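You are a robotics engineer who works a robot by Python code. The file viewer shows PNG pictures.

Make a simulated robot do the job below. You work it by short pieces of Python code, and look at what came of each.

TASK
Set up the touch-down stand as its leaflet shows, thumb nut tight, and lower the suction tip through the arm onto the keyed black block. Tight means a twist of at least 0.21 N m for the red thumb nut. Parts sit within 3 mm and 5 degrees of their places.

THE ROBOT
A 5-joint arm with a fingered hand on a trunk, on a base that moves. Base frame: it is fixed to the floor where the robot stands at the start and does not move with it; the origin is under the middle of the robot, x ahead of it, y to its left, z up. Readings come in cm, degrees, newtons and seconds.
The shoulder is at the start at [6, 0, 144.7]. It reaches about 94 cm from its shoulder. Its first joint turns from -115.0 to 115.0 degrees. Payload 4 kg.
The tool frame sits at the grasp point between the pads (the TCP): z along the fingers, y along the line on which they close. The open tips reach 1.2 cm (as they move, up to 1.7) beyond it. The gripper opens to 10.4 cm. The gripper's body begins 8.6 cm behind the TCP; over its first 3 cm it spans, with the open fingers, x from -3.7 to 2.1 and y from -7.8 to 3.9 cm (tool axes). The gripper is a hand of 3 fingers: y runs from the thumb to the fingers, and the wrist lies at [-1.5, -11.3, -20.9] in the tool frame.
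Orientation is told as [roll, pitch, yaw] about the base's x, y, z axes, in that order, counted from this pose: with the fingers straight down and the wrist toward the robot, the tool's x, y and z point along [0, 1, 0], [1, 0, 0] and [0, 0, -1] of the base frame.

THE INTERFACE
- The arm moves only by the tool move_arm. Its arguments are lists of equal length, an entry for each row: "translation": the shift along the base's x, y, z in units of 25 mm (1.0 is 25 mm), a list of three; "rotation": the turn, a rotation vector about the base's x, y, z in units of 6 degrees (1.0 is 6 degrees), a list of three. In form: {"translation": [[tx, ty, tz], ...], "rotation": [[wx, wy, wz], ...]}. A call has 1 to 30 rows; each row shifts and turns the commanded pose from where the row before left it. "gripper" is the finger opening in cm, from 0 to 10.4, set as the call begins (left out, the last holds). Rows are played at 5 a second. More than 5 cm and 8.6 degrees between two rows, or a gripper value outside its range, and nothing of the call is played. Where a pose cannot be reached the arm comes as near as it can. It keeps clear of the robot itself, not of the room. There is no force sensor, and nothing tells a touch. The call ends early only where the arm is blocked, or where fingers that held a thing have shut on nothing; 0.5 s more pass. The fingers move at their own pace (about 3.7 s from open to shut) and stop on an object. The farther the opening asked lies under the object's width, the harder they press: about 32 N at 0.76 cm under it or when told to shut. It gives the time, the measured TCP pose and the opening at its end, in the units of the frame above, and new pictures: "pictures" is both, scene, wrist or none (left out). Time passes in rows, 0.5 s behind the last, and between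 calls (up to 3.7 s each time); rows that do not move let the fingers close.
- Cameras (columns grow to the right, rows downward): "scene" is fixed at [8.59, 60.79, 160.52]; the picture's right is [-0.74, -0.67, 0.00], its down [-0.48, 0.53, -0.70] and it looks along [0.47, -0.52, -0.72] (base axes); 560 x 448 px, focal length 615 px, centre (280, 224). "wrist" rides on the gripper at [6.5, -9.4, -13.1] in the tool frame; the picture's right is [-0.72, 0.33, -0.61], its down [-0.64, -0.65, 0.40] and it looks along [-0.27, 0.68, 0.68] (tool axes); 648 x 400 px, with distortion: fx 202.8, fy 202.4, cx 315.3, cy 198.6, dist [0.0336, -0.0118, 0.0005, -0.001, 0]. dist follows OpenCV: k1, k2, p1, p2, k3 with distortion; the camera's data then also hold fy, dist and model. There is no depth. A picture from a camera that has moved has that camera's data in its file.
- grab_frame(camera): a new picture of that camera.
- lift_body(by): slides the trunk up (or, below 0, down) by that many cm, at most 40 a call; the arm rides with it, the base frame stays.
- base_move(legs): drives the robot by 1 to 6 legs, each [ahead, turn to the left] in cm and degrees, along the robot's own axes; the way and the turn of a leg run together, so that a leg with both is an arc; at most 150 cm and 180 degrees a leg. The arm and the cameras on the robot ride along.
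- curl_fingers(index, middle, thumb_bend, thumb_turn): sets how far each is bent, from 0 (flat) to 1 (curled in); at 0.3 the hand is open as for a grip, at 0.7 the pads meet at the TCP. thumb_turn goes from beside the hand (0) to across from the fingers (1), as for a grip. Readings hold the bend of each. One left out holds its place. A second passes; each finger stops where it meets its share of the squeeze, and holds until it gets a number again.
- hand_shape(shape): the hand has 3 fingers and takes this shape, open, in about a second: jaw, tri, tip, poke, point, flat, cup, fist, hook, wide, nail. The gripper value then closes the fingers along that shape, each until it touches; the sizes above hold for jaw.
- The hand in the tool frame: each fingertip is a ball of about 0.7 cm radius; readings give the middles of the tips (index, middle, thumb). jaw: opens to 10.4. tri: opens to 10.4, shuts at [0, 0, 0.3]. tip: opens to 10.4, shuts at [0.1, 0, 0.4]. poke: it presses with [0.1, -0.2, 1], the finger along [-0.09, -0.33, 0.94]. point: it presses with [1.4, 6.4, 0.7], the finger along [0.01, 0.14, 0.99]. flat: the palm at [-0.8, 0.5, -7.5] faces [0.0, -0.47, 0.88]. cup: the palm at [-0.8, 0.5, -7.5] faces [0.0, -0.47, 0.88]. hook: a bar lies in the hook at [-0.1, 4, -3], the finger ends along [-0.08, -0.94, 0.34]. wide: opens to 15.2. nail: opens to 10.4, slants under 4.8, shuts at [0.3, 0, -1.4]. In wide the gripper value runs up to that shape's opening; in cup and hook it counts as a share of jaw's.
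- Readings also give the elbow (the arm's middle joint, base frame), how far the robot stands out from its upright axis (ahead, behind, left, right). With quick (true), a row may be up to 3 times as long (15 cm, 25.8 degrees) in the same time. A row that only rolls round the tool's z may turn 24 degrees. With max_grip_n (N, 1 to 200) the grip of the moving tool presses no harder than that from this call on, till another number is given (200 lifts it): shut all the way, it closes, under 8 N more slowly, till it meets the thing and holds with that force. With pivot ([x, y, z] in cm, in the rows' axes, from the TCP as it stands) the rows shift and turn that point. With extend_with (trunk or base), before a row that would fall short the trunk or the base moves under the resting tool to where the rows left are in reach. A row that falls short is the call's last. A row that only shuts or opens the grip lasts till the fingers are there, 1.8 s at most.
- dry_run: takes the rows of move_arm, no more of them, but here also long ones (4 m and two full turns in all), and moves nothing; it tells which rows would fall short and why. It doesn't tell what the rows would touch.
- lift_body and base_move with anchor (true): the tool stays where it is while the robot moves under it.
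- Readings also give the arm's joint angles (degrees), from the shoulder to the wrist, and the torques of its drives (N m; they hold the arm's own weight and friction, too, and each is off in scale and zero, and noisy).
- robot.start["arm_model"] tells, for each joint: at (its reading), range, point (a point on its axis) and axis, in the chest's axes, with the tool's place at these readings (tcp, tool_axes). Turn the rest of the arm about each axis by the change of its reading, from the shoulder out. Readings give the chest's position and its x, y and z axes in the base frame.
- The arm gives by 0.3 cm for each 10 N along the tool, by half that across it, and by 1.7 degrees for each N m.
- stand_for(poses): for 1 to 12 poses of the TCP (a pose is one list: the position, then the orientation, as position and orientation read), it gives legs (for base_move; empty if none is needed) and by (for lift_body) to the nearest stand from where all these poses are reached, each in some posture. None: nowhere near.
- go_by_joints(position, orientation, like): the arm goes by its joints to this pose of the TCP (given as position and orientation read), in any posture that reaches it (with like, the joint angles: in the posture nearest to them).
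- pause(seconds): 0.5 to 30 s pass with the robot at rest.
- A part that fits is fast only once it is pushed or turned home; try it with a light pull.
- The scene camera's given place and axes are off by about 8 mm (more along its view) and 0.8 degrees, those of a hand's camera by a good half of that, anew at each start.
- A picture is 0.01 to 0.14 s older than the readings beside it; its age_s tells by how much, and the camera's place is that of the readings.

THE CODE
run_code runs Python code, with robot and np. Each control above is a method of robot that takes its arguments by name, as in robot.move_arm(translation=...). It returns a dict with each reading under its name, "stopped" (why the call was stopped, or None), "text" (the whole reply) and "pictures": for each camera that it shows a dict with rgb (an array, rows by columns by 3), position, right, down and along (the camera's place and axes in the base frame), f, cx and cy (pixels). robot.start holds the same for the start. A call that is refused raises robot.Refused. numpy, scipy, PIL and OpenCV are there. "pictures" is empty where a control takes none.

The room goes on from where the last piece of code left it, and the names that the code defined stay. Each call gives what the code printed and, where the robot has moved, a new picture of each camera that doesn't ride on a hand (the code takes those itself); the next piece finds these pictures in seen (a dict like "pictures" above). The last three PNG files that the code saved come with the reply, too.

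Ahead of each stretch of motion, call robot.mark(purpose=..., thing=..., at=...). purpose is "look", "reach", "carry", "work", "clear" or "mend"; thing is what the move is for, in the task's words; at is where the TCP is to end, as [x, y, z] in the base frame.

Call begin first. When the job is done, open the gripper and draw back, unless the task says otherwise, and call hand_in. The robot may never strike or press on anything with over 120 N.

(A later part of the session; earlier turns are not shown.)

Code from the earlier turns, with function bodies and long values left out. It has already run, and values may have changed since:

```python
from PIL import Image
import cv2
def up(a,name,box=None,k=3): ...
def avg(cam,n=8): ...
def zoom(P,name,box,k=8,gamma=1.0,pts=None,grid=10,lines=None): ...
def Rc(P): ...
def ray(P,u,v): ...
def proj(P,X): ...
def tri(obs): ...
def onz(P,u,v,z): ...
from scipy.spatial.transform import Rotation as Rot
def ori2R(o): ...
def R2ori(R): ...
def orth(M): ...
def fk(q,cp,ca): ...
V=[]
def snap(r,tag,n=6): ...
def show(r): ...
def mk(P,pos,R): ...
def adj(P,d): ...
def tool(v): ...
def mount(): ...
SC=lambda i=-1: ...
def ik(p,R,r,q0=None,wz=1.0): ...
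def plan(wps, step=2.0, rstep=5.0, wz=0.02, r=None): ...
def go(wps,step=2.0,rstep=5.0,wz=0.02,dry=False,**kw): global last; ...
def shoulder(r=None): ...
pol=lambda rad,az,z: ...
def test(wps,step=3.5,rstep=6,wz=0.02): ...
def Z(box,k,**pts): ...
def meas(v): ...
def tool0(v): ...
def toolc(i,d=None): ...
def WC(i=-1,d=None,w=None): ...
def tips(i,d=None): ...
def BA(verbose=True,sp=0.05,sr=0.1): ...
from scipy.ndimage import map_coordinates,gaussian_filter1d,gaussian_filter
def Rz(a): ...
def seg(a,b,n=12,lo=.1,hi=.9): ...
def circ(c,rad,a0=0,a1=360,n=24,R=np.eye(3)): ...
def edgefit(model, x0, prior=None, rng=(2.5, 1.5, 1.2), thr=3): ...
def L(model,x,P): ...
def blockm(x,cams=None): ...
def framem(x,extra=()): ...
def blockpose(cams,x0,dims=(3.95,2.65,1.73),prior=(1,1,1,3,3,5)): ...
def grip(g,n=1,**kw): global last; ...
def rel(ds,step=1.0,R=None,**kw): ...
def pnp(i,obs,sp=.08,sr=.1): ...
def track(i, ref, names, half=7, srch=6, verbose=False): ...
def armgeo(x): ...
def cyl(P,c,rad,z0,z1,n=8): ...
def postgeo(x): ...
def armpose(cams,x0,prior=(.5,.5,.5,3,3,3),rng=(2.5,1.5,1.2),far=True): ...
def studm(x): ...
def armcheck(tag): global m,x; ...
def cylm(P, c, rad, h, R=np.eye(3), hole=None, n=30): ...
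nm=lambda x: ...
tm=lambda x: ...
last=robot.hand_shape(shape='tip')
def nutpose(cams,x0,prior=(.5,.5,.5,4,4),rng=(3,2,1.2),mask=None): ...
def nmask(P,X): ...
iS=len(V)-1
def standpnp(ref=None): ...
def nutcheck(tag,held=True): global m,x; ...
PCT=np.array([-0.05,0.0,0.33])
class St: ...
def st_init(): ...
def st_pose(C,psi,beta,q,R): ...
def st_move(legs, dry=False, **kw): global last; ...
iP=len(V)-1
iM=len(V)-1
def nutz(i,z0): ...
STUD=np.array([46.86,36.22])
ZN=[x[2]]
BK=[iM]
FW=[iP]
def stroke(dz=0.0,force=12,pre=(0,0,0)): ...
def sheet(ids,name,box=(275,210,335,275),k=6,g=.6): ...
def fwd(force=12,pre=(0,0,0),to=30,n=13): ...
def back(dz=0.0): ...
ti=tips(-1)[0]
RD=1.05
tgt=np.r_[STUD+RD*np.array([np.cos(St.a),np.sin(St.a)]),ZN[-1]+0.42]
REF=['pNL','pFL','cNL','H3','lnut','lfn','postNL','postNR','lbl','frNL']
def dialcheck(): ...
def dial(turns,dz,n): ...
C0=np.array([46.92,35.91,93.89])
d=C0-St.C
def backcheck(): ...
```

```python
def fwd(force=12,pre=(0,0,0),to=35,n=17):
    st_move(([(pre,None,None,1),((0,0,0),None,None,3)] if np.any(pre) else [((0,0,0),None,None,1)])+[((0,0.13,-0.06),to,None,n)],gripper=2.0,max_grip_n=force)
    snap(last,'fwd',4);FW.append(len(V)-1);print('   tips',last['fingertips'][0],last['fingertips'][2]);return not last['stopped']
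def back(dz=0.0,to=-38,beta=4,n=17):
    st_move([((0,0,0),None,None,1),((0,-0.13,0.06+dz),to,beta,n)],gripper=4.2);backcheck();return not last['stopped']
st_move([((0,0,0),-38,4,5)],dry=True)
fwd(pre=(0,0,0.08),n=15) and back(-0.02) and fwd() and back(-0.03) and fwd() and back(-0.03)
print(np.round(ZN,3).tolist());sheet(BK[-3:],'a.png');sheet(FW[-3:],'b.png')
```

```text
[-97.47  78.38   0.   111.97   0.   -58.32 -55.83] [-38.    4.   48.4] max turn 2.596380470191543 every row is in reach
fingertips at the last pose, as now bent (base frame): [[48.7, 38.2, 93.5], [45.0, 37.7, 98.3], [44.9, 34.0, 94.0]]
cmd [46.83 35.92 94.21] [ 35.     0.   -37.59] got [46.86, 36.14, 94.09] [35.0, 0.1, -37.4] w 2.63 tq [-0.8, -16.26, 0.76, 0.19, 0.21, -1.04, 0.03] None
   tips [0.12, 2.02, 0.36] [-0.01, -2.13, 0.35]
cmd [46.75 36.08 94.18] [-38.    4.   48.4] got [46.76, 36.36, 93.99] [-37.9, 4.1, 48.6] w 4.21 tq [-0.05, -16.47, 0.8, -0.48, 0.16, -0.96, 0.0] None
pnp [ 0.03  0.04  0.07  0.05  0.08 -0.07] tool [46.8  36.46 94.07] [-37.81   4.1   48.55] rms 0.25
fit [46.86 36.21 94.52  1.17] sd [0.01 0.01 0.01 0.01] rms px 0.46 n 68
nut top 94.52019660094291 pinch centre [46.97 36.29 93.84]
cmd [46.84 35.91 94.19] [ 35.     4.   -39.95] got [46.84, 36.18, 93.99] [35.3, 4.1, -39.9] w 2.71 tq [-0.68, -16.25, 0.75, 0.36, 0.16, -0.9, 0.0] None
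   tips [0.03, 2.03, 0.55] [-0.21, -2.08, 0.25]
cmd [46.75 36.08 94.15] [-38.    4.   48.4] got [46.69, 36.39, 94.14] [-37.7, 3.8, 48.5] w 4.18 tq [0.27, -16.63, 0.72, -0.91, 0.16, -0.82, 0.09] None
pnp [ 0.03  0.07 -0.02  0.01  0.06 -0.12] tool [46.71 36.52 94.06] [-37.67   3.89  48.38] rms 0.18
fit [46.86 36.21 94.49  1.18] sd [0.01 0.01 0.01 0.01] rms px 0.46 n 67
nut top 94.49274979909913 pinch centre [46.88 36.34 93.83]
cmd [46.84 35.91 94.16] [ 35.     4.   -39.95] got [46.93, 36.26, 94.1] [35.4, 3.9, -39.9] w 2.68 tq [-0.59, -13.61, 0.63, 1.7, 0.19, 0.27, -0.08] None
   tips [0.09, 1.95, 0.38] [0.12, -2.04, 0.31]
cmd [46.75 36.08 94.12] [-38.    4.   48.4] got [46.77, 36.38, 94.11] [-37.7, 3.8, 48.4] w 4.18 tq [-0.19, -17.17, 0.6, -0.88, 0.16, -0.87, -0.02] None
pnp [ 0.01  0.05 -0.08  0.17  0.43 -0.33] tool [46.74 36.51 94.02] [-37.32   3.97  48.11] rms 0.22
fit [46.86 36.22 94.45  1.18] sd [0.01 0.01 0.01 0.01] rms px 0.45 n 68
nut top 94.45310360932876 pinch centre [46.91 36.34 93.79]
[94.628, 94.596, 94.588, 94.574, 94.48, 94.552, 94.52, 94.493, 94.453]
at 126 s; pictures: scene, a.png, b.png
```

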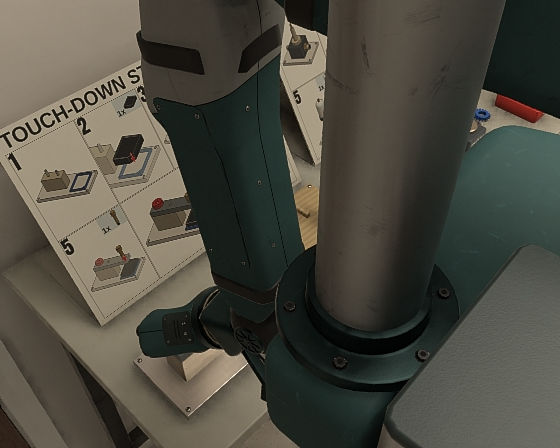

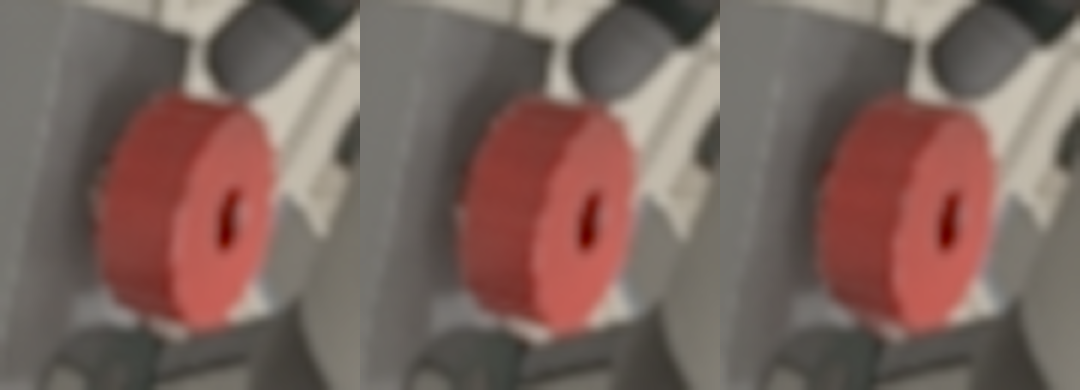

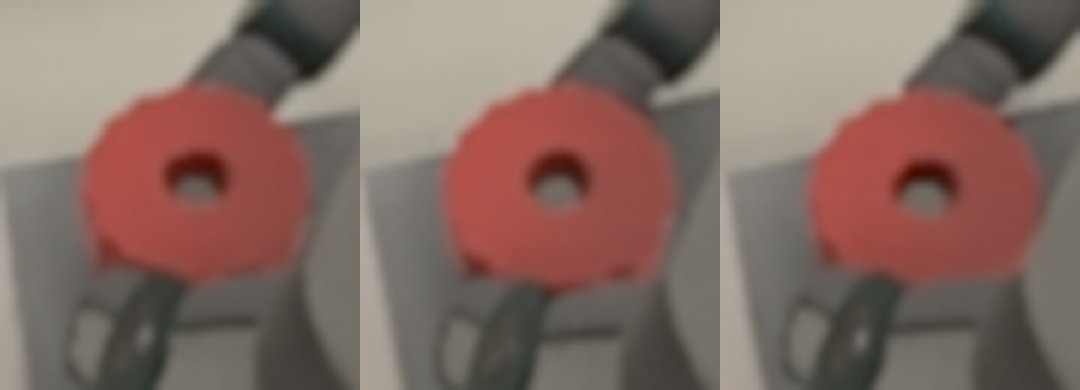

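```python
iM=BK[-2]
import io,contextlib
def fwd(force=12,to=35,n=17):
    st_move([((0,0,0),None,None,1),((0.03,0.13,-0.02),to,None,n)],gripper=2.0,max_grip_n=force)
    snap(last,'fwd',4);FW.append(len(V)-1);return not last['stopped']
def back(dz=0.0,to=-38,beta=4,n=17):
    st_move([((0,0,0),None,None,1),((-0.03,-0.13,0.02+dz),to,beta,n)],gripper=4.2);backcheck();return not last['stopped']
def cycles(k,dz=-0.02):
    for i in range(k):
        with contextlib.redirect_stdout(io.StringIO()):
            ok=fwd();f=last;ok=ok and back(dz)
        p,R=toolc(-1);print(f['orientation'],f['grip_width'],f['joint torques'],'| nut top %.3f'%ZN[-1],'pinch',p+R@PCT)
        if not ok or abs(f['joint torques'][1]+17)>8 or ZN[-3]-ZN[-1]<0.02 or f['grip_width']<2.3: print('stop',f['stopped'],last['stopped']);break
cycles(8);sheet(BK[-3:],'a.png');sheet(FW[-3:],'b.png');zoom(SC(FW[-1]),'c.png',(150,280,250,380),8,0.6)
```

```text
[35.2, 3.8, -39.8] 2.44 [-0.9, -16.16, 0.92, -0.58, 0.13, -0.93, 0.04] | nut top 94.425 pinch [46.88 36.36 93.83]
[35.3, 4.1, -39.9] 2.33 [-0.23, -17.93, 0.89, -0.82, 0.11, -1.2, 0.14] | nut top 94.407 pinch [46.97 36.32 93.8 ]
[35.3, 4.0, -39.9] 2.78 [0.73, -15.57, 0.65, 0.22, 0.15, -0.45, -0.04] | nut top 94.379 pinch [46.96 36.36 93.72]
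[35.3, 3.8, -39.8] 2.75 [-0.42, -16.41, 0.69, -0.07, 0.14, -0.97, 0.06] | nut top 94.346 pinch [46.95 36.36 93.69]
[35.2, 3.8, -39.6] 2.92 [-0.14, -16.25, 0.64, -0.07, 0.16, -1.04, 0.07] | nut top 94.326 pinch [46.9  36.33 93.67]
[35.3, 4.0, -39.9] 2.92 [0.91, -16.94, 0.78, -0.85, 0.18, -1.13, 0.04] | nut top 94.283 pinch [46.87 36.35 93.69]
[35.4, 4.0, -39.9] 2.72 [0.39, -14.67, 0.56, 0.72, 0.15, -0.48, -0.05] | nut top 94.266 pinch [46.85 36.3  93.7 ]
[35.2, 4.1, -40.0] 2.67 [0.07, -16.2, 0.63, 0.36, 0.13, -0.63, 0.07] | nut top 94.236 pinch [46.87 36.33 93.58]
at 202 s; pictures: scene, a.png, b.png, c.png
```

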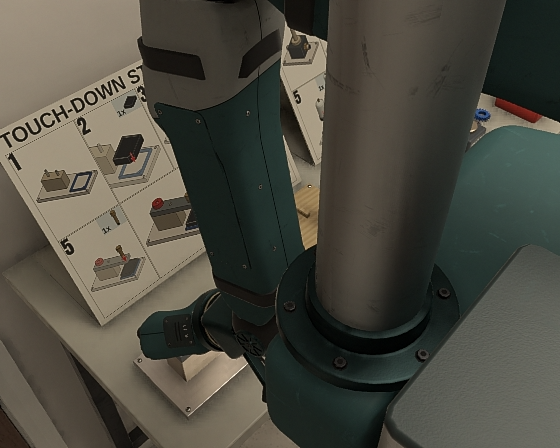

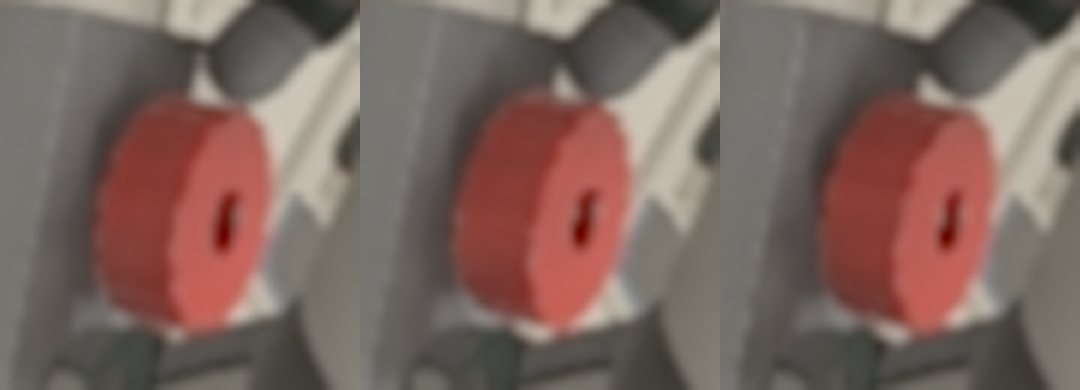

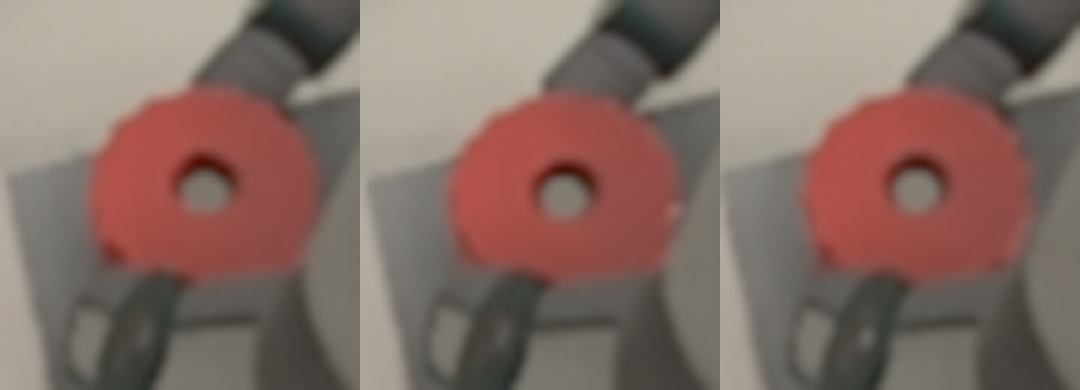

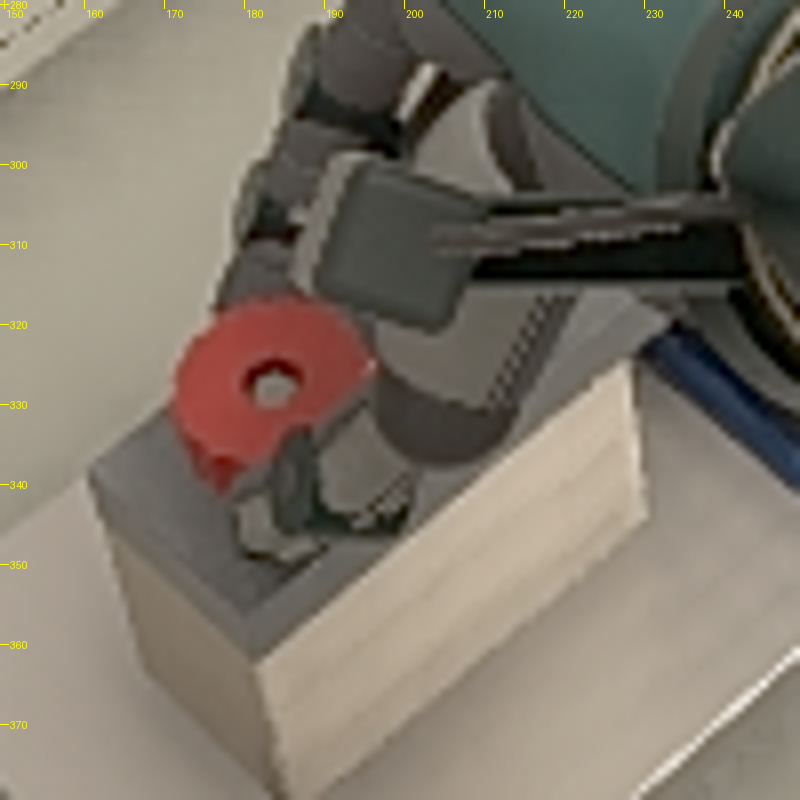

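```python
def cycles(k,dz=-0.02,force=12):
    for i in range(k):
        with contextlib.redirect_stdout(io.StringIO()):
            ok=fwd(force);f=last;ok=ok and back(dz)
        p,R=toolc(-1);print(f['orientation'],f['grip_width'],f['joint torques'],'| nut top %.3f'%ZN[-1],'pinch',p+R@PCT)
        if not ok or abs(f['joint torques'][1]+17)>8 or ZN[-3]-ZN[-1]<0.025 or f['grip_width']<2.2 or f['joint torques'][6]>.18: print('stop',f['stopped'],last['stopped']);break
cycles(6,-0.008);sheet(BK[-3:],'a.png');sheet(FW[-3:],'b.png');zoom(SC(FW[-1]),'c.png',(150,280,250,380),8,0.6)
```

```text
[35.3, 3.9, -39.9] 2.66 [0.19, -17.1, 0.81, -0.7, 0.13, -1.27, 0.01] | nut top 94.194 pinch [46.9  36.29 93.61]
[35.4, 4.0, -40.0] 2.77 [0.56, -14.66, 0.78, 0.92, 0.15, -0.18, 0.02] | nut top 94.178 pinch [46.76 36.27 93.57]
[35.5, 4.0, -39.9] 2.85 [-0.14, -15.02, 0.83, 0.38, 0.16, -0.51, -0.04] | nut top 94.152 pinch [46.9  36.33 93.56]
[35.1, 4.1, -39.7] 2.89 [1.3, -15.88, 0.68, -0.09, 0.2, -0.66, 0.03] | nut top 94.095 pinch [46.84 36.33 93.53]
[35.4, 4.0, -39.7] 2.81 [0.92, -14.49, 0.43, 1.33, 0.15, 0.25, -0.02] | nut top 94.118 pinch [46.94 36.28 93.68]
[35.7, 3.9, -39.7] 2.67 [2.59, -13.31, 1.14, 2.68, 0.14, 0.89, -0.14] | nut top 94.130 pinch [46.86 36.28 93.59]
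stop None None
at 260 s; pictures: scene, a.png, b.png, c.png
```

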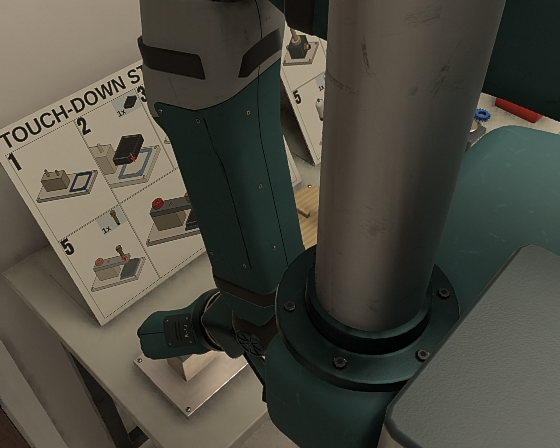

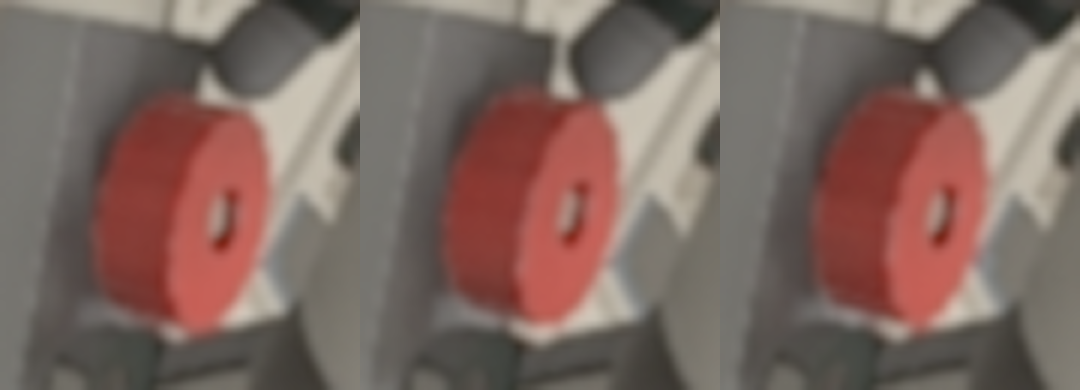

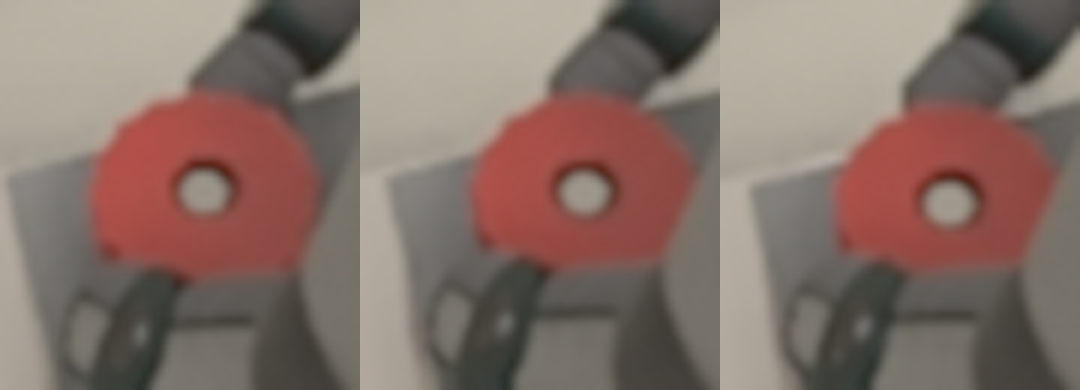

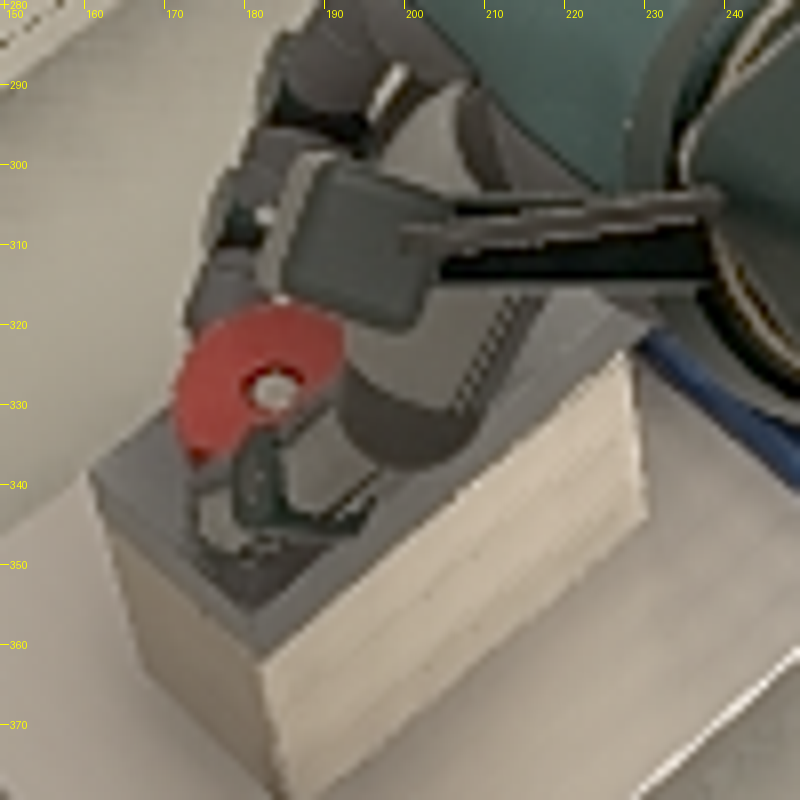

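```python
def jac(r):
    q=np.array(r['joint angles'],float);p0,Rr=fk(q,r['chest position'],r['chest axes']);c0=p0+Rr@PCT;J=[]
    for i in (0,1,3,5,6):
        q1=q.copy();q1[i]+=.01;p1,R1=fk(q1,r['chest position'],r['chest axes']);J.append(np.r_[(p1+R1@PCT-c0)/100,Rot.from_matrix(R1@Rr.T).as_rotvec()]/np.radians(.01))
    return np.array(J)
I5=[0,1,3,5,6];J=jac(V[FW[-1]]['r']);np.set_printoptions(precision=3);print(J)
TQ=np.array([V[i]['r']['joint torques'] for i in FW[4:]])[:,I5];base=TQ[:-2].mean(0)
for i,t in zip(FW[4:],TQ):
    w=np.linalg.solve(J[:,[0,1,2,5]],t-base);p,R=tool(V[i]);c=p+R@PCT;print(w,c,'Mz about stud %.2f'%(w[3]+np.cross((c[:2]-STUD)/100,w[:2]))) if False else None
```

```text
[[ 0.04  -0.47   0.    -0.001 -0.001 -1.   ]
 [-0.51  -0.002 -0.469 -0.004  1.    -0.001]
 [-0.526 -0.002 -0.128 -0.004  1.    -0.001]
 [-0.172 -0.001 -0.165 -0.004  1.    -0.001]
 [ 0.027  0.011  0.028  0.725  0.002 -0.689]]
Traceback (most recent call last):
  File "code56", line 10, in <module>
    w=np.linalg.solve(J[:,[0,1,2,5]],t-base);p,R=tool(V[i]);c=p+R@PCT;print(w,c,'Mz about stud %.2f'%(w[3]+np.cross((c[:2]-STUD)/100,w[:2]))) if False else None
numpy.linalg.LinAlgError: Last 2 dimensions of the array must be square
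at 260 s; pictures: none, as the robot has not moved
```

```python
sg=np.array([.3,.4,.2,.06,.03])
for i,t in zip(FW[4:],TQ):
    w=np.linalg.lstsq(J[:,[0,1,2,5]]/sg[:,None],(t-base)/sg,rcond=None)[0];p,R=tool(V[i]);c=(p+R@PCT)[:2]-STUD;print(w,c,'Mz about stud %.2f'%(w[3]+(c[0]*w[1]-c[1]*w[0])/100))
print(jac(last))
```

```text
[-0.998  1.322  2.073  0.094] [0.06  0.089] Mz about stud 0.10
[-2.146  1.363 -3.585 -0.063] [0.151 0.168] Mz about stud -0.06
[ 1.349  2.098 -0.26   0.044] [0.12  0.027] Mz about stud 0.05
[ 1.356  0.854  1.697 -0.041] [0.12  0.089] Mz about stud -0.04
[ 0.217 -1.384 -1.714  0.003] [0.1   0.078] Mz about stud 0.00
[-0.036  1.019  1.48   0.015] [ 0.181 -0.032] Mz about stud 0.02
[-0.146  0.436  1.906  0.005] [0.12  0.048] Mz about stud 0.01
[ 1.64  -1.713  0.733  0.036] [0.06  0.118] Mz about stud 0.03
[-1.046 -0.816 -0.533  0.026] [0.131 0.229] Mz about stud 0.03
[-0.512  0.146  0.168 -0.084] [0.05  0.048] Mz about stud -0.08
[ 0.993 -0.442  2.173  0.133] [ 0.041 -0.012] Mz about stud 0.13
[-1.024 -0.827 -2.099 -0.139] [0.161 0.099] Mz about stud -0.14
[-0.263  0.355 -1.09   0.037] [0.111 0.139] Mz about stud 0.04
[ 0.617 -2.411 -0.949 -0.068] [0.059 0.128] Mz about stud -0.07
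[-1.292 -1.525 -4.077 -0.182] [0.21  0.379] Mz about stud -0.18
[-3.498 -5.223 -5.419 -0.205] [0.372 0.41 ] Mz about stud -0.21
[[ 0.036 -0.467  0.     0.    -0.    -1.   ]
 [-0.507 -0.064 -0.468 -0.125  0.992 -0.   ]
 [-0.536 -0.067 -0.128 -0.125  0.992 -0.   ]
 [-0.183 -0.023 -0.154 -0.125  0.992 -0.   ]
 [-0.019  0.031 -0.017  0.736  0.092 -0.67 ]]
at 260 s; pictures: none, as the robot has not moved
```

```python
np.set_printoptions(precision=2)
st_move([((-0.03,-0.01,0),-14,2,6)]);snap(last,'pre-tighten');iT0=len(V)-1
pnp(-1,track(-1,iS,['pNL','pFL','pNR','cNL','H3'],srch=4));p,R=toolc(-1);print('pinch',p+R@PCT);free=np.array(last['joint torques'])[I5]
st_move([((0,0,0),None,None,1),((0,0,0),None,None,2),((0,0.02,0),10,None,12)],gripper=1.5,max_grip_n=28);snap(last,'tightened');iT1=len(V)-1
pnp(-1,track(-1,iS,['pNL','pFL','pNR','cNL','H3'],srch=4));p,R=toolc(-1);print('pinch',p+R@PCT,last['fingertips'])
J=jac(last);t=np.array(last['joint torques'])[I5];w=np.linalg.lstsq(J[:,[0,1,2,5]]/sg[:,None],(t-free)/sg,rcond=None)[0];c=(p+R@PCT)[:2]-STUD;print(w,'Mz about stud %.2f'%(w[3]+(c[0]*w[1]-c[1]*w[0])/100))
sheet([iT0,iT1],'a.png',(270,205,340,280),9);zoom(SC(),'c.png',(150,280,250,380),8,0.6)
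```

```text
cmd [46.85 36.02 93.99] [-14.     2.    22.93] got [46.94, 36.29, 93.91] [-13.8, 1.9, 22.9] w 4.32 tq [-0.36, -17.1, 0.28, -0.71, 0.15, -0.81, 0.05] None
pnp [ 0.   -0.07 -0.03  0.08 -0.05 -0.55] tool [46.97 36.3  93.89] [-13.76   1.79  22.39] rms 0.57
pinch [47.   36.17 93.58]
cmd [46.9  35.91 94.02] [ 10.     2.   -12.45] got [46.96, 36.44, 93.91] [10.3, 1.9, -12.0] w 2.29 tq [0.55, -16.22, 0.76, -0.3, 0.15, -0.28, 0.2] None
pnp [ 0.04 -0.    0.   -0.   -0.04  0.04] tool [47.01 36.44 93.88] [ 10.27   1.79 -11.97] rms 0.91
pinch [47.   36.45 93.54] [[0.32, 1.83, 0.4], [-0.89, -0.28, -5.87], [-0.5, -1.96, 0.23]]
[-0.3  -1.32 -3.17 -0.3 ] Mz about stud -0.31
at 266 s; pictures: scene, a.png, c.png
```

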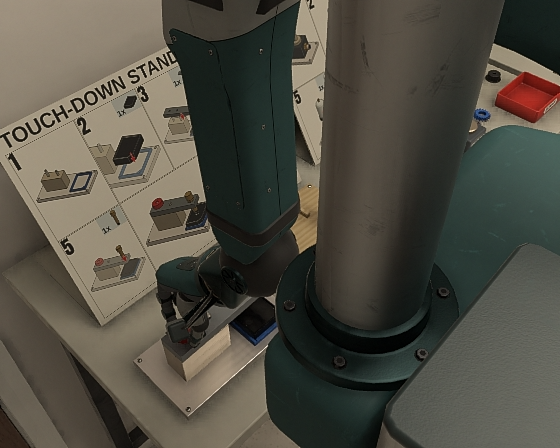

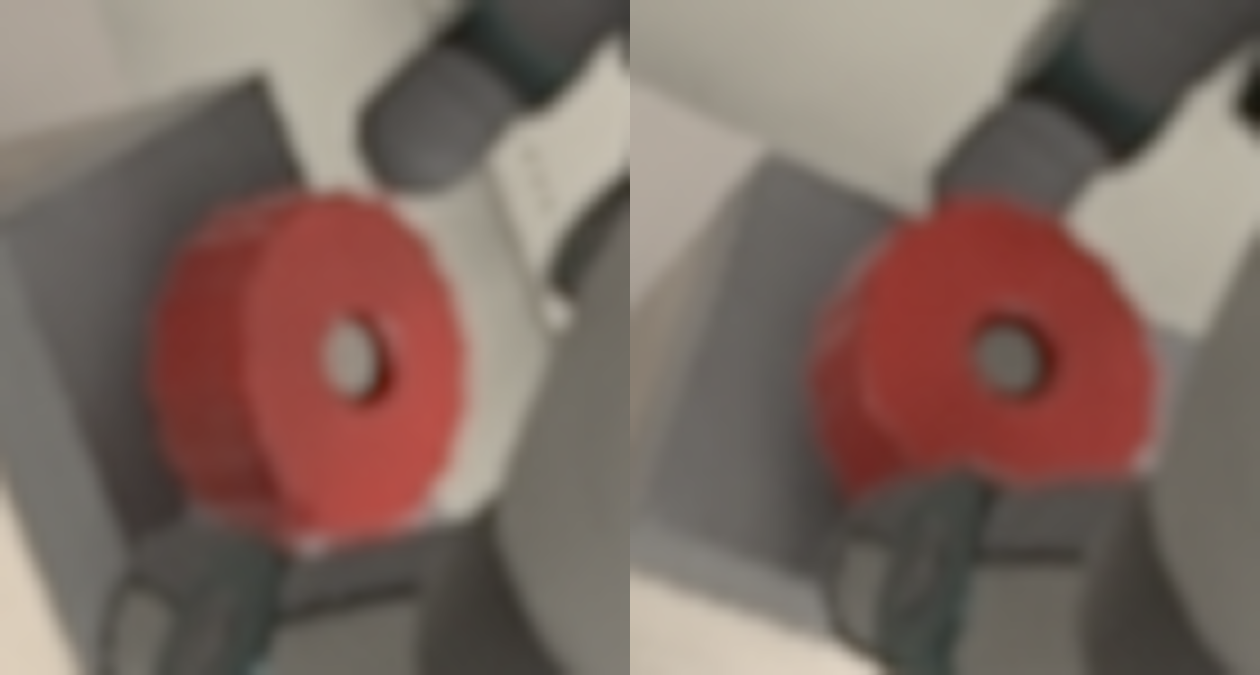

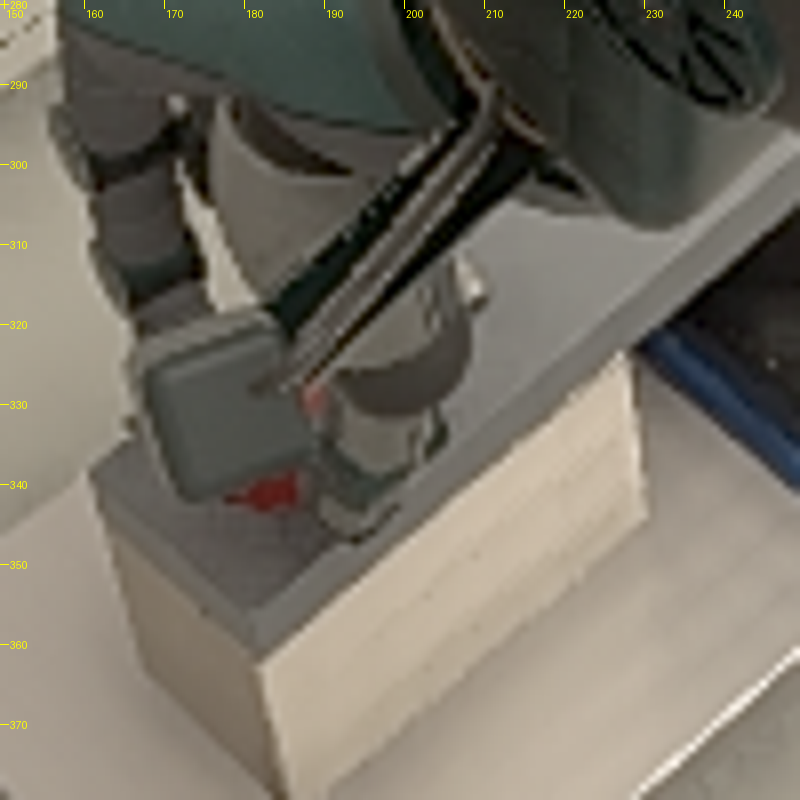

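```python
for i in FW[-4:]:print(V[i]['r']['fingertips'])
def twist():
    snap(last,'tightened');pnp(-1,track(-1,iS,['pNL','pFL','cNL'],srch=4));p,R=toolc(-1);print('pinch',p+R@PCT,last['fingertips'])
    J=jac(last);t=np.array(last['joint torques'])[I5];w=np.linalg.lstsq(J[:,[0,1,2,5]]/sg[:,None],(t-free)/sg,rcond=None)[0];c=(p+R@PCT)[:2]-STUD;print(w,'Mz about stud %.2f'%(w[3]+(c[0]*w[1]-c[1]*w[0])/100))
st_move([((-0.03,-0.05,0),21,None,6)]);twist()
sheet([iT1,len(V)-1],'a.png',(270,205,340,280),9);zoom(SC(),'c.png',(150,280,250,380),8,0.6)
```

```text
[[0.15, 1.96, 0.39], [-0.96, -0.2, -5.9], [0.06, -2.05, 0.15]]
[[-0.05, 1.94, 0.45], [-0.94, -0.2, -5.89], [0.06, -2.17, 0.16]]
[[0.01, 2.09, 0.42], [-0.91, -0.21, -5.93], [0.04, -1.87, 0.17]]
[[0.1, 1.88, 0.43], [-0.84, -0.37, -5.91], [0.13, -1.88, 0.19]]
cmd [46.84 35.8  94.01] [ 21.     2.   -26.36] got [48.74, 36.02, 95.51] [18.8, 0.4, -22.8] w 1.5 tq [-0.37, -1.99, 0.29, 7.02, 0.13, 4.81, -0.66] stopped in row 5: the held thing left the tool; the commanded pose is now the measured one
pnp [-0.03  0.    0.02  0.    0.01 -0.03] tool [48.72 36.08 95.53] [ 18.82   0.42 -22.82] rms 0.19
pinch [48.74 36.13 95.2 ] [[-0.03, 1.44, 0.42], [-0.89, -0.42, -4.7], [-0.61, -2.13, 0.26]]
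[ -6.65  -0.31 -29.87  -0.08] Mz about stud -0.09
at 268 s; pictures: scene, a.png, c.png
```

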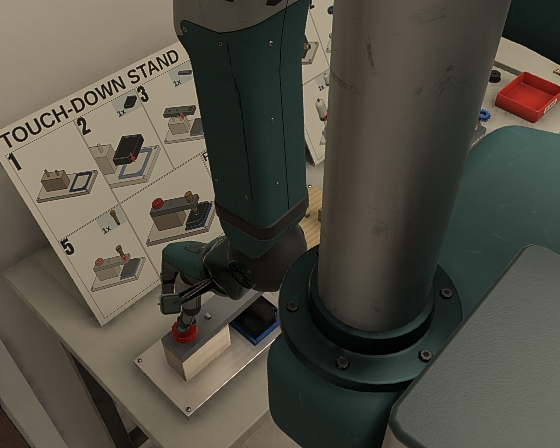

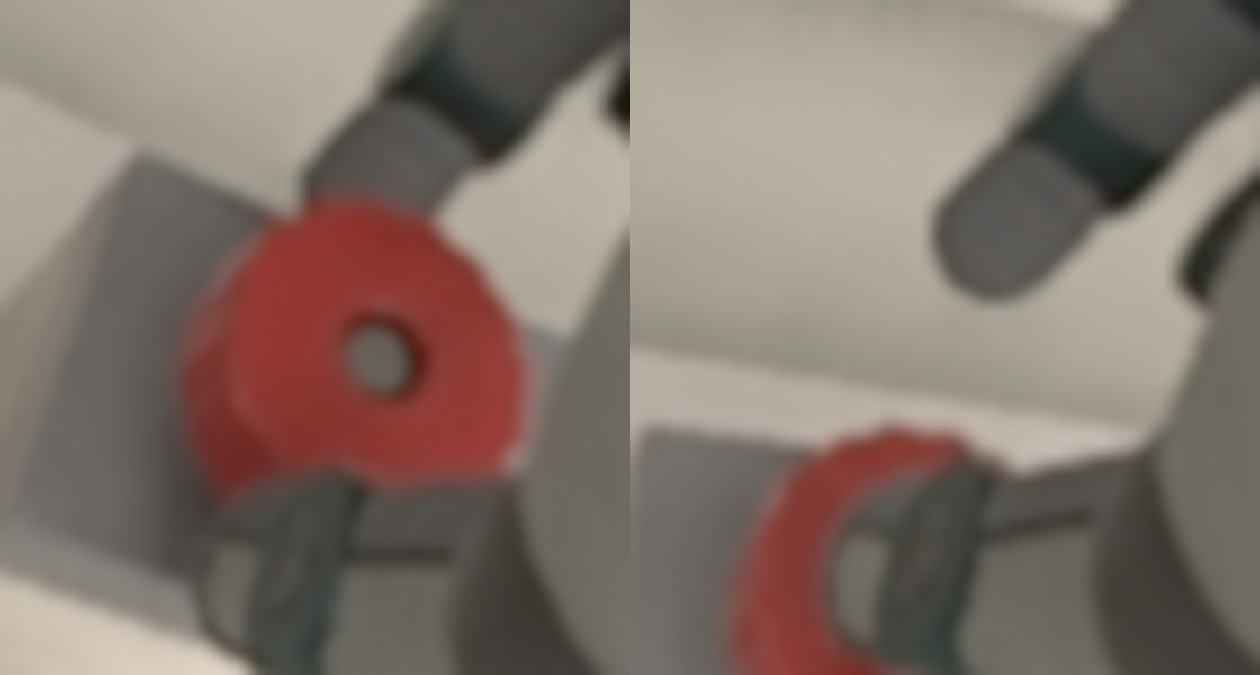

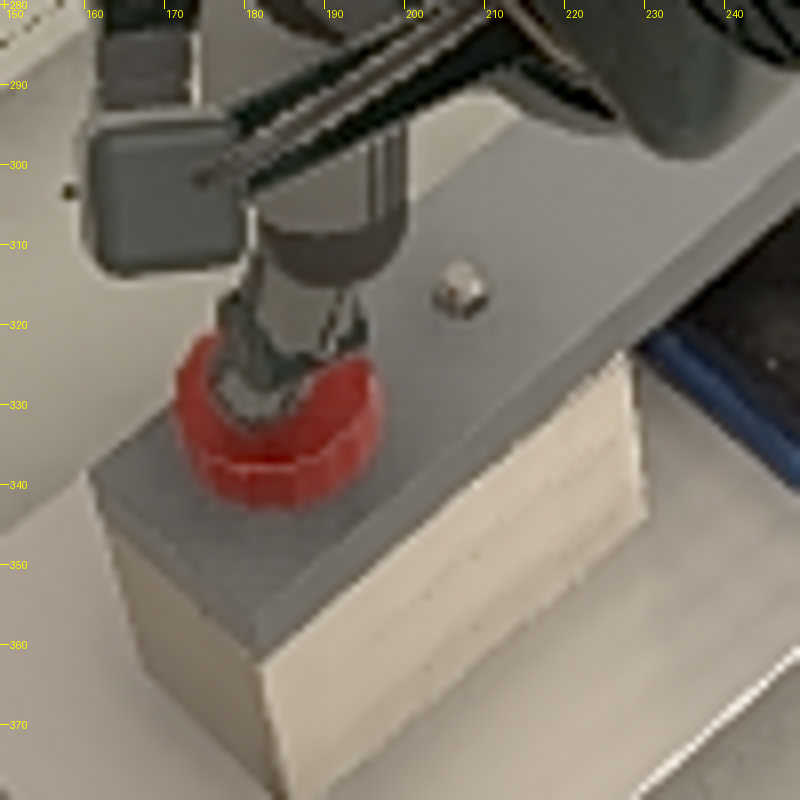

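```python
print(last['text']);iX=len(V)-1
robot.mark(purpose='mend',thing='red thumb nut',at=[48.7,36.0,96.5])
rel([(0,0,1.0)],0.35);snap(last,'lifted off');iL=len(V)-1
pnp(-1,track(-1,iP,['pNL','pFL','cNL','pNR','H3'],srch=4))
zoom(WC(),'a.png',(200,200,420,380),5,0.6);zoom(SC(),'c.png',(125,265,310,425),6,0.6)
```

```text
time: 267.7
position: [48.74, 36.02, 95.51]
orientation: [18.8, 0.4, -22.8]
grip_width: 1.5
shape: tip
bend: [0.63, 0.93, 0.63, 1.0]
fingertips: [[-0.03, 1.44, 0.42], [-0.89, -0.42, -4.7], [-0.61, -2.13, 0.26]]
joint angles: [-91.2, 73.8, 0.0, 109.9, 0.0, -44.2, 29.8]
joint torques: [-0.37, -1.99, 0.29, 7.02, 0.13, 4.81, -0.66]
elbow: [34.01, 32.78, 150.51]
joints allow a turn about the tool's z of: [0.0, 0.0]
trunk travel left (down, up): [-96.0, 3.0]
robot x, y, heading: [0.05, 38.45, -90.5]
stands out: [28.6, 28.6, 52.3, 32.6]
chest position: [0.23, 38.5, 144.68]
chest axes: [[-0.0099, -1.0, -0.0001], [1.0, -0.0099, -0.0003], [0.0003, -0.0002, 1.0]]
stopped in row 5: the held thing left the tool; the commanded pose is now the measured one
{'stopped': None, 'time': 268.8, 'position': [48.1, 36.12, 95.66], 'orientation': [18.4, 1.1, -22.6], 'grip_width': 1.65, 'fingertips': [[-0.03, 1.44, 0.42], [-0.89, -0.42, -4.7], [-0.12, -2.24, 0.38]], 'joint angles': [-91.2, 73.2, 0.0, 111.2, 0.0, -44.1, 29.6], 'joint torques': [-0.09, -16.66, 0.47, -1.17, 0.13, -0.84, -0.03], 'robot x, y, heading': [0.05, 38.45, -90.5], 'chest position': [0.34, 38.56, 144.61]}
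pnp [ 0.    0.   -0.01  0.03 -0.02 -0.1 ] tool [48.08 36.14 95.62] [ 18.4    1.1  -22.69] rms 0.14
at 269 s; pictures: scene, a.png, c.png
```

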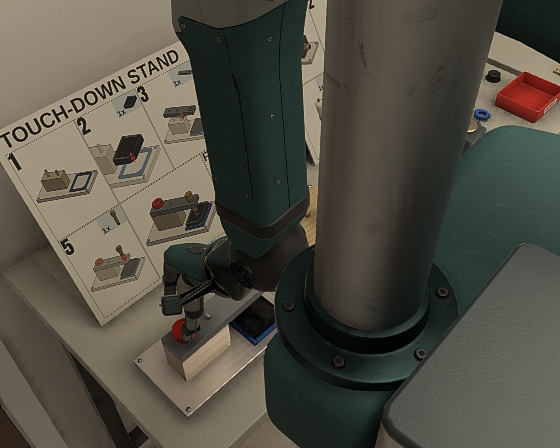

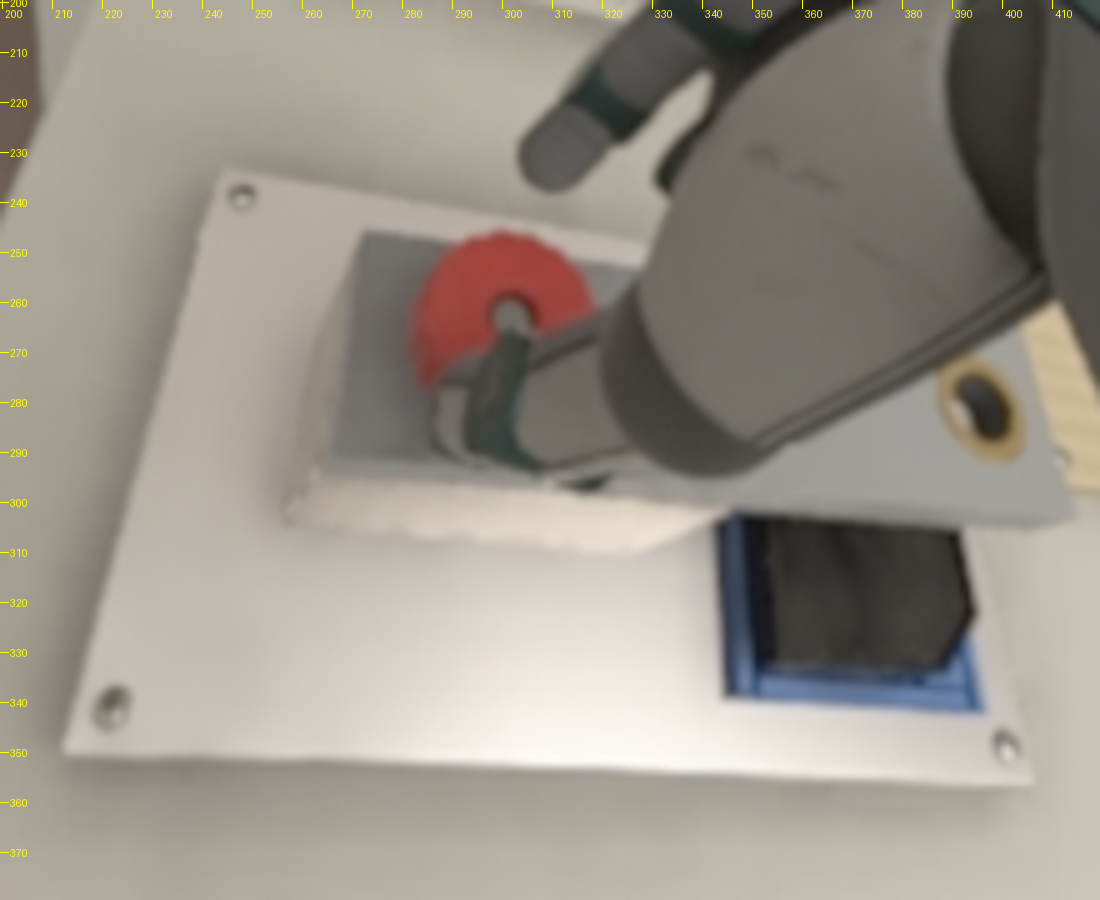

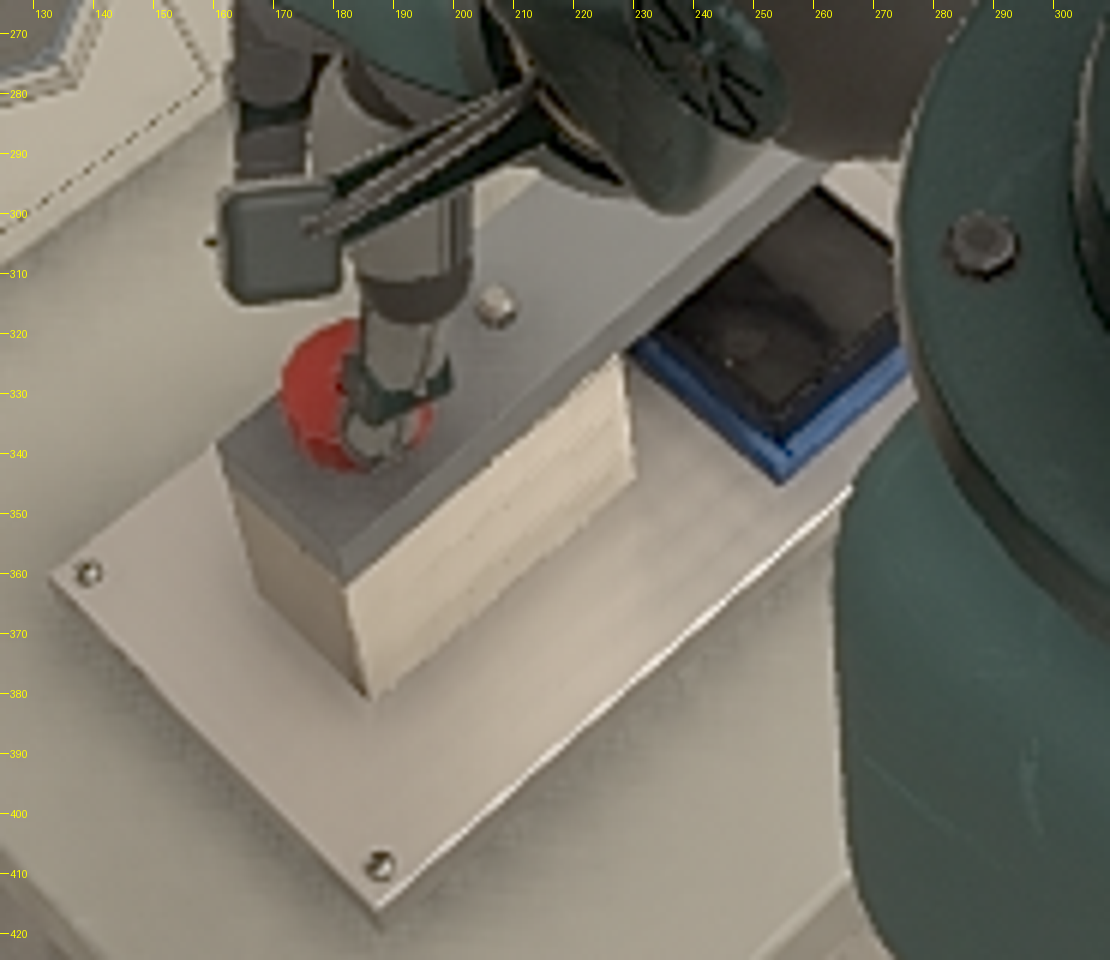

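```python
def rim(i,z=94.08,a0=-100,a1=100):
    P=WC(i);c=np.r_[STUD,z]
    with contextlib.redirect_stdout(io.StringIO()):
        c[:2]=edgefit(lambda x:[(P,*circ([*x,z],1.53,-75,65,40))],STUD,[.3,.3],rng=(4,2,1.2))
    A=np.radians(np.arange(a0,a1,1.));rs=np.arange(1.15,1.95,.01)
    X=c+np.stack([rs[:,None]*np.cos(A),rs[:,None]*np.sin(A),0*rs[:,None]*A],-1);uv=proj(P,X.reshape(-1,3)).reshape(len(rs),len(A),2).astype(np.float32)
    im=cv2.remap(P['rgb'].astype(np.float32),uv[...,0],uv[...,1],cv2.INTER_CUBIC);return im,A,rs
rows=[]
for i in [FW[-4],FW[-3],FW[-2],FW[-1],iT0,iT1,iL]:
    im,A,rs=rim(i);rows.append(np.clip(255*(np.clip(im,0,255)/255)**.6,0,255)[::-1])
    red=(im[...,0]-im[...,1])/(im[...,0]+im[...,1]);f=np.clip((red-red[-8:].mean(0))/(red[:10].mean(0)-red[-8:].mean(0)+1e-6),0,1);e=rs[0]+f.sum(0)*.01
    k=(A>np.radians(-75))&(A<np.radians(65));e=e-gaussian_filter1d(e,10)
    print(i,[(n,round(2*abs(np.mean(e[k]*np.exp(1j*n*A[k]))),3),round(np.degrees(np.angle(np.mean(e[k]*np.exp(1j*n*A[k]))))/n,1)) for n in (12,14,16,18,20)])
Image.fromarray(cv2.resize(np.vstack(rows).astype(np.uint8),None,fx=6,fy=2,interpolation=cv2.INTER_CUBIC)).save('a.png')
```

```text
65 [(12, np.float64(0.003), np.float64(4.5)), (14, np.float64(0.002), np.float64(1.2)), (16, np.float64(0.009), np.float64(0.4)), (18, np.float64(0.008), np.float64(0.8)), (20, np.float64(0.004), np.float64(4.3))]
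67 [(12, np.float64(0.004), np.float64(11.0)), (14, np.float64(0.015), np.float64(10.5)), (16, np.float64(0.018), np.float64(9.5)), (18, np.float64(0.002), np.float64(7.7)), (20, np.float64(0.004), np.float64(2.4))]
69 [(12, np.float64(0.012), np.float64(-6.0)), (14, np.float64(0.002), np.float64(5.4)), (16, np.float64(0.011), np.float64(3.5)), (18, np.float64(0.007), np.float64(-2.6)), (20, np.float64(0.009), np.float64(-6.2))]
71 [(12, np.float64(0.011), np.float64(-3.5)), (14, np.float64(0.004), np.float64(-2.3)), (16, np.float64(0.011), np.float64(-1.2)), (18, np.float64(0.012), np.float64(0.2)), (20, np.float64(0.003), np.float64(2.8))]
73 [(12, np.float64(0.01), np.float64(12.9)), (14, np.float64(0.007), np.float64(-7.1)), (16, np.float64(0.015), np.float64(-3.4)), (18, np.float64(0.004), np.float64(-1.9)), (20, np.float64(0.002), np.float64(5.2))]
74 [(12, np.float64(0.014), np.float64(-0.9)), (14, np.float64(0.007), np.float64(-11.5)), (16, np.float64(0.019), np.float64(-9.0)), (18, np.float64(0.006), np.float64(-4.7)), (20, np.float64(0.005), np.float64(1.9))]
76 [(12, np.float64(0.001), np.float64(3.5)), (14, np.float64(0.002), np.float64(10.0)), (16, np.float64(0.013), np.float64(8.8)), (18, np.float64(0.009), np.float64(7.7)), (20, np.float64(0.003), np.float64(-2.5))]
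at 269 s; pictures: a.png
```

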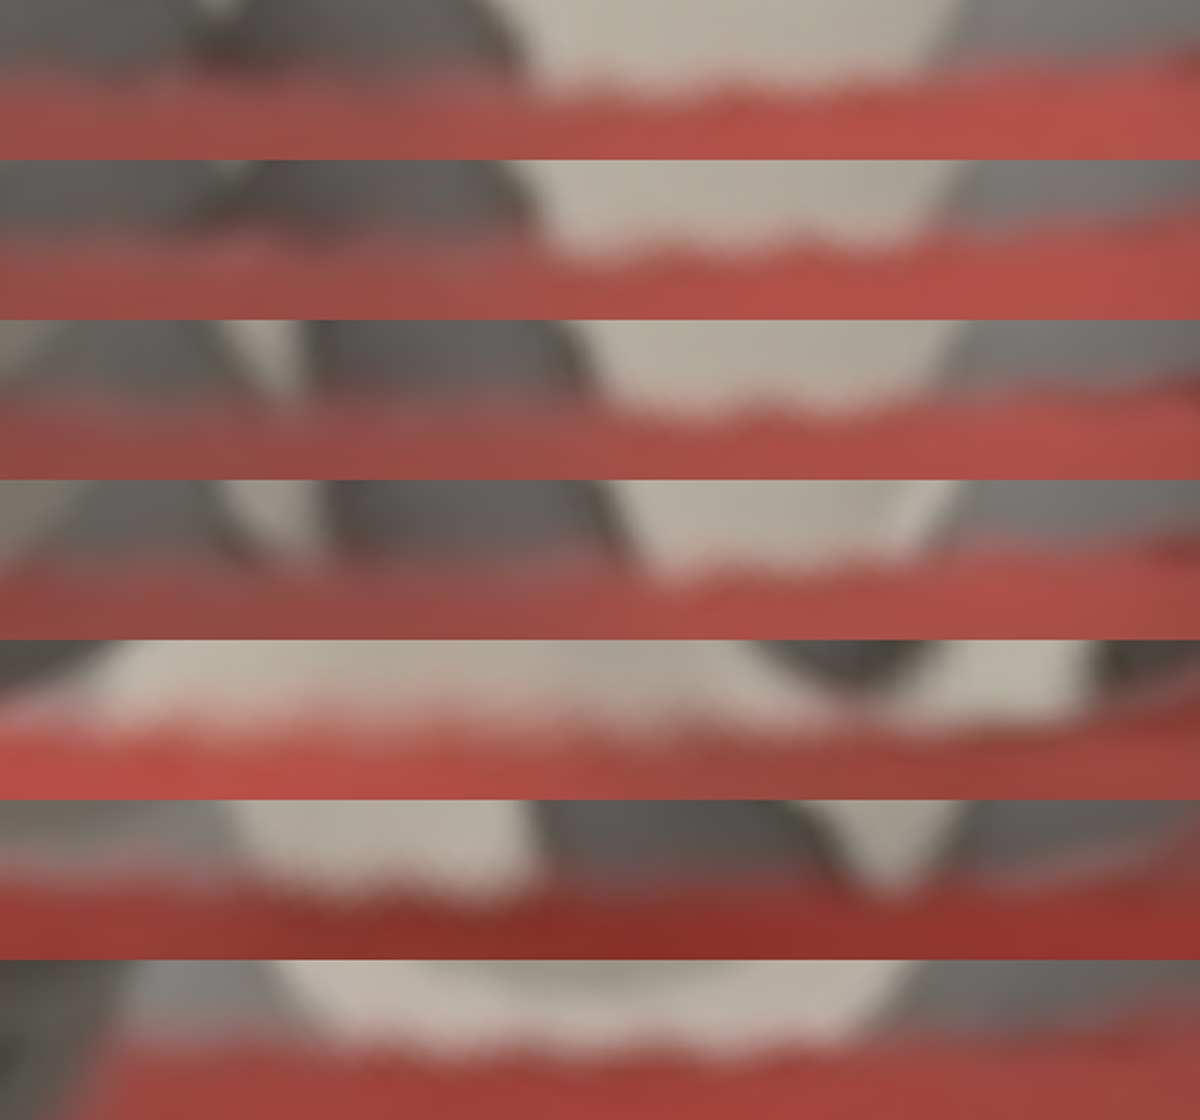

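```python
st_init();p,R=toolc(-1);d=np.r_[STUD,93.66]-(p+R@PCT);print(d,St.C+d)
robot.mark(purpose='mend',thing='red thumb nut',at=[46.86,36.25,94.0])
st_move([((0,0,.25),None,None,1),((d[0],d[1],0),-12,2,8),((0,0,d[2]-.25),None,None,5),((0,0,0),None,None,1)],gripper=4.3);snap(last,'pre-tighten 2');iT2=len(V)-1
pnp(-1,track(-1,iT0,['pNL','pFL','cNL','H3'],srch=4));p,R=toolc(-1);print('pinch',p+R@PCT);free=np.array(last['joint torques'])[I5]
x,m=nutpose([WC()],np.r_[STUD,94.08,0,0],(.3,.3,.001,.01,.01));print('nut - pinch',x[:3]-(p+R@PCT))
x,m=nutpose([WC(iT0)],np.r_[STUD,94.08,0,0],(.3,.3,.001,.01,.01));p,R=toolc(iT0);print('before: nut - pinch',x[:3]-(p+R@PCT))
sheet([iT0,iT2],'a.png',(270,205,340,280),9)
```

```text
[-1.24  0.03 -1.63] [46.88 36.2  93.7 ]
cmd [46.84 36.32 94.01] [-12.    2.   20.5] got [46.77, 36.3, 94.11] [-11.9, 2.1, 20.5] w 4.27 tq [0.03, -17.62, 0.93, -1.02, 0.17, -0.78, 0.03] None
pnp [-0.01 -0.03 -0.02  0.03 -0.02 -0.37] tool [46.75 36.38 94.03] [-11.92   2.08  20.19] rms 0.16
pinch [46.78 36.26 93.72]
fit [46.8  36.1  94.08  0.    0.  ] sd [0.01 0.01 0.   0.01 0.01] rms px 0.36 n 53
nut - pinch [ 0.01 -0.16  0.36]
fit [46.81 36.13 94.08  0.    0.  ] sd [0.01 0.01 0.   0.01 0.01] rms px 0.33 n 54
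before: nut - pinch [-0.19 -0.04  0.5 ]
at 272 s; pictures: scene, a.png
```

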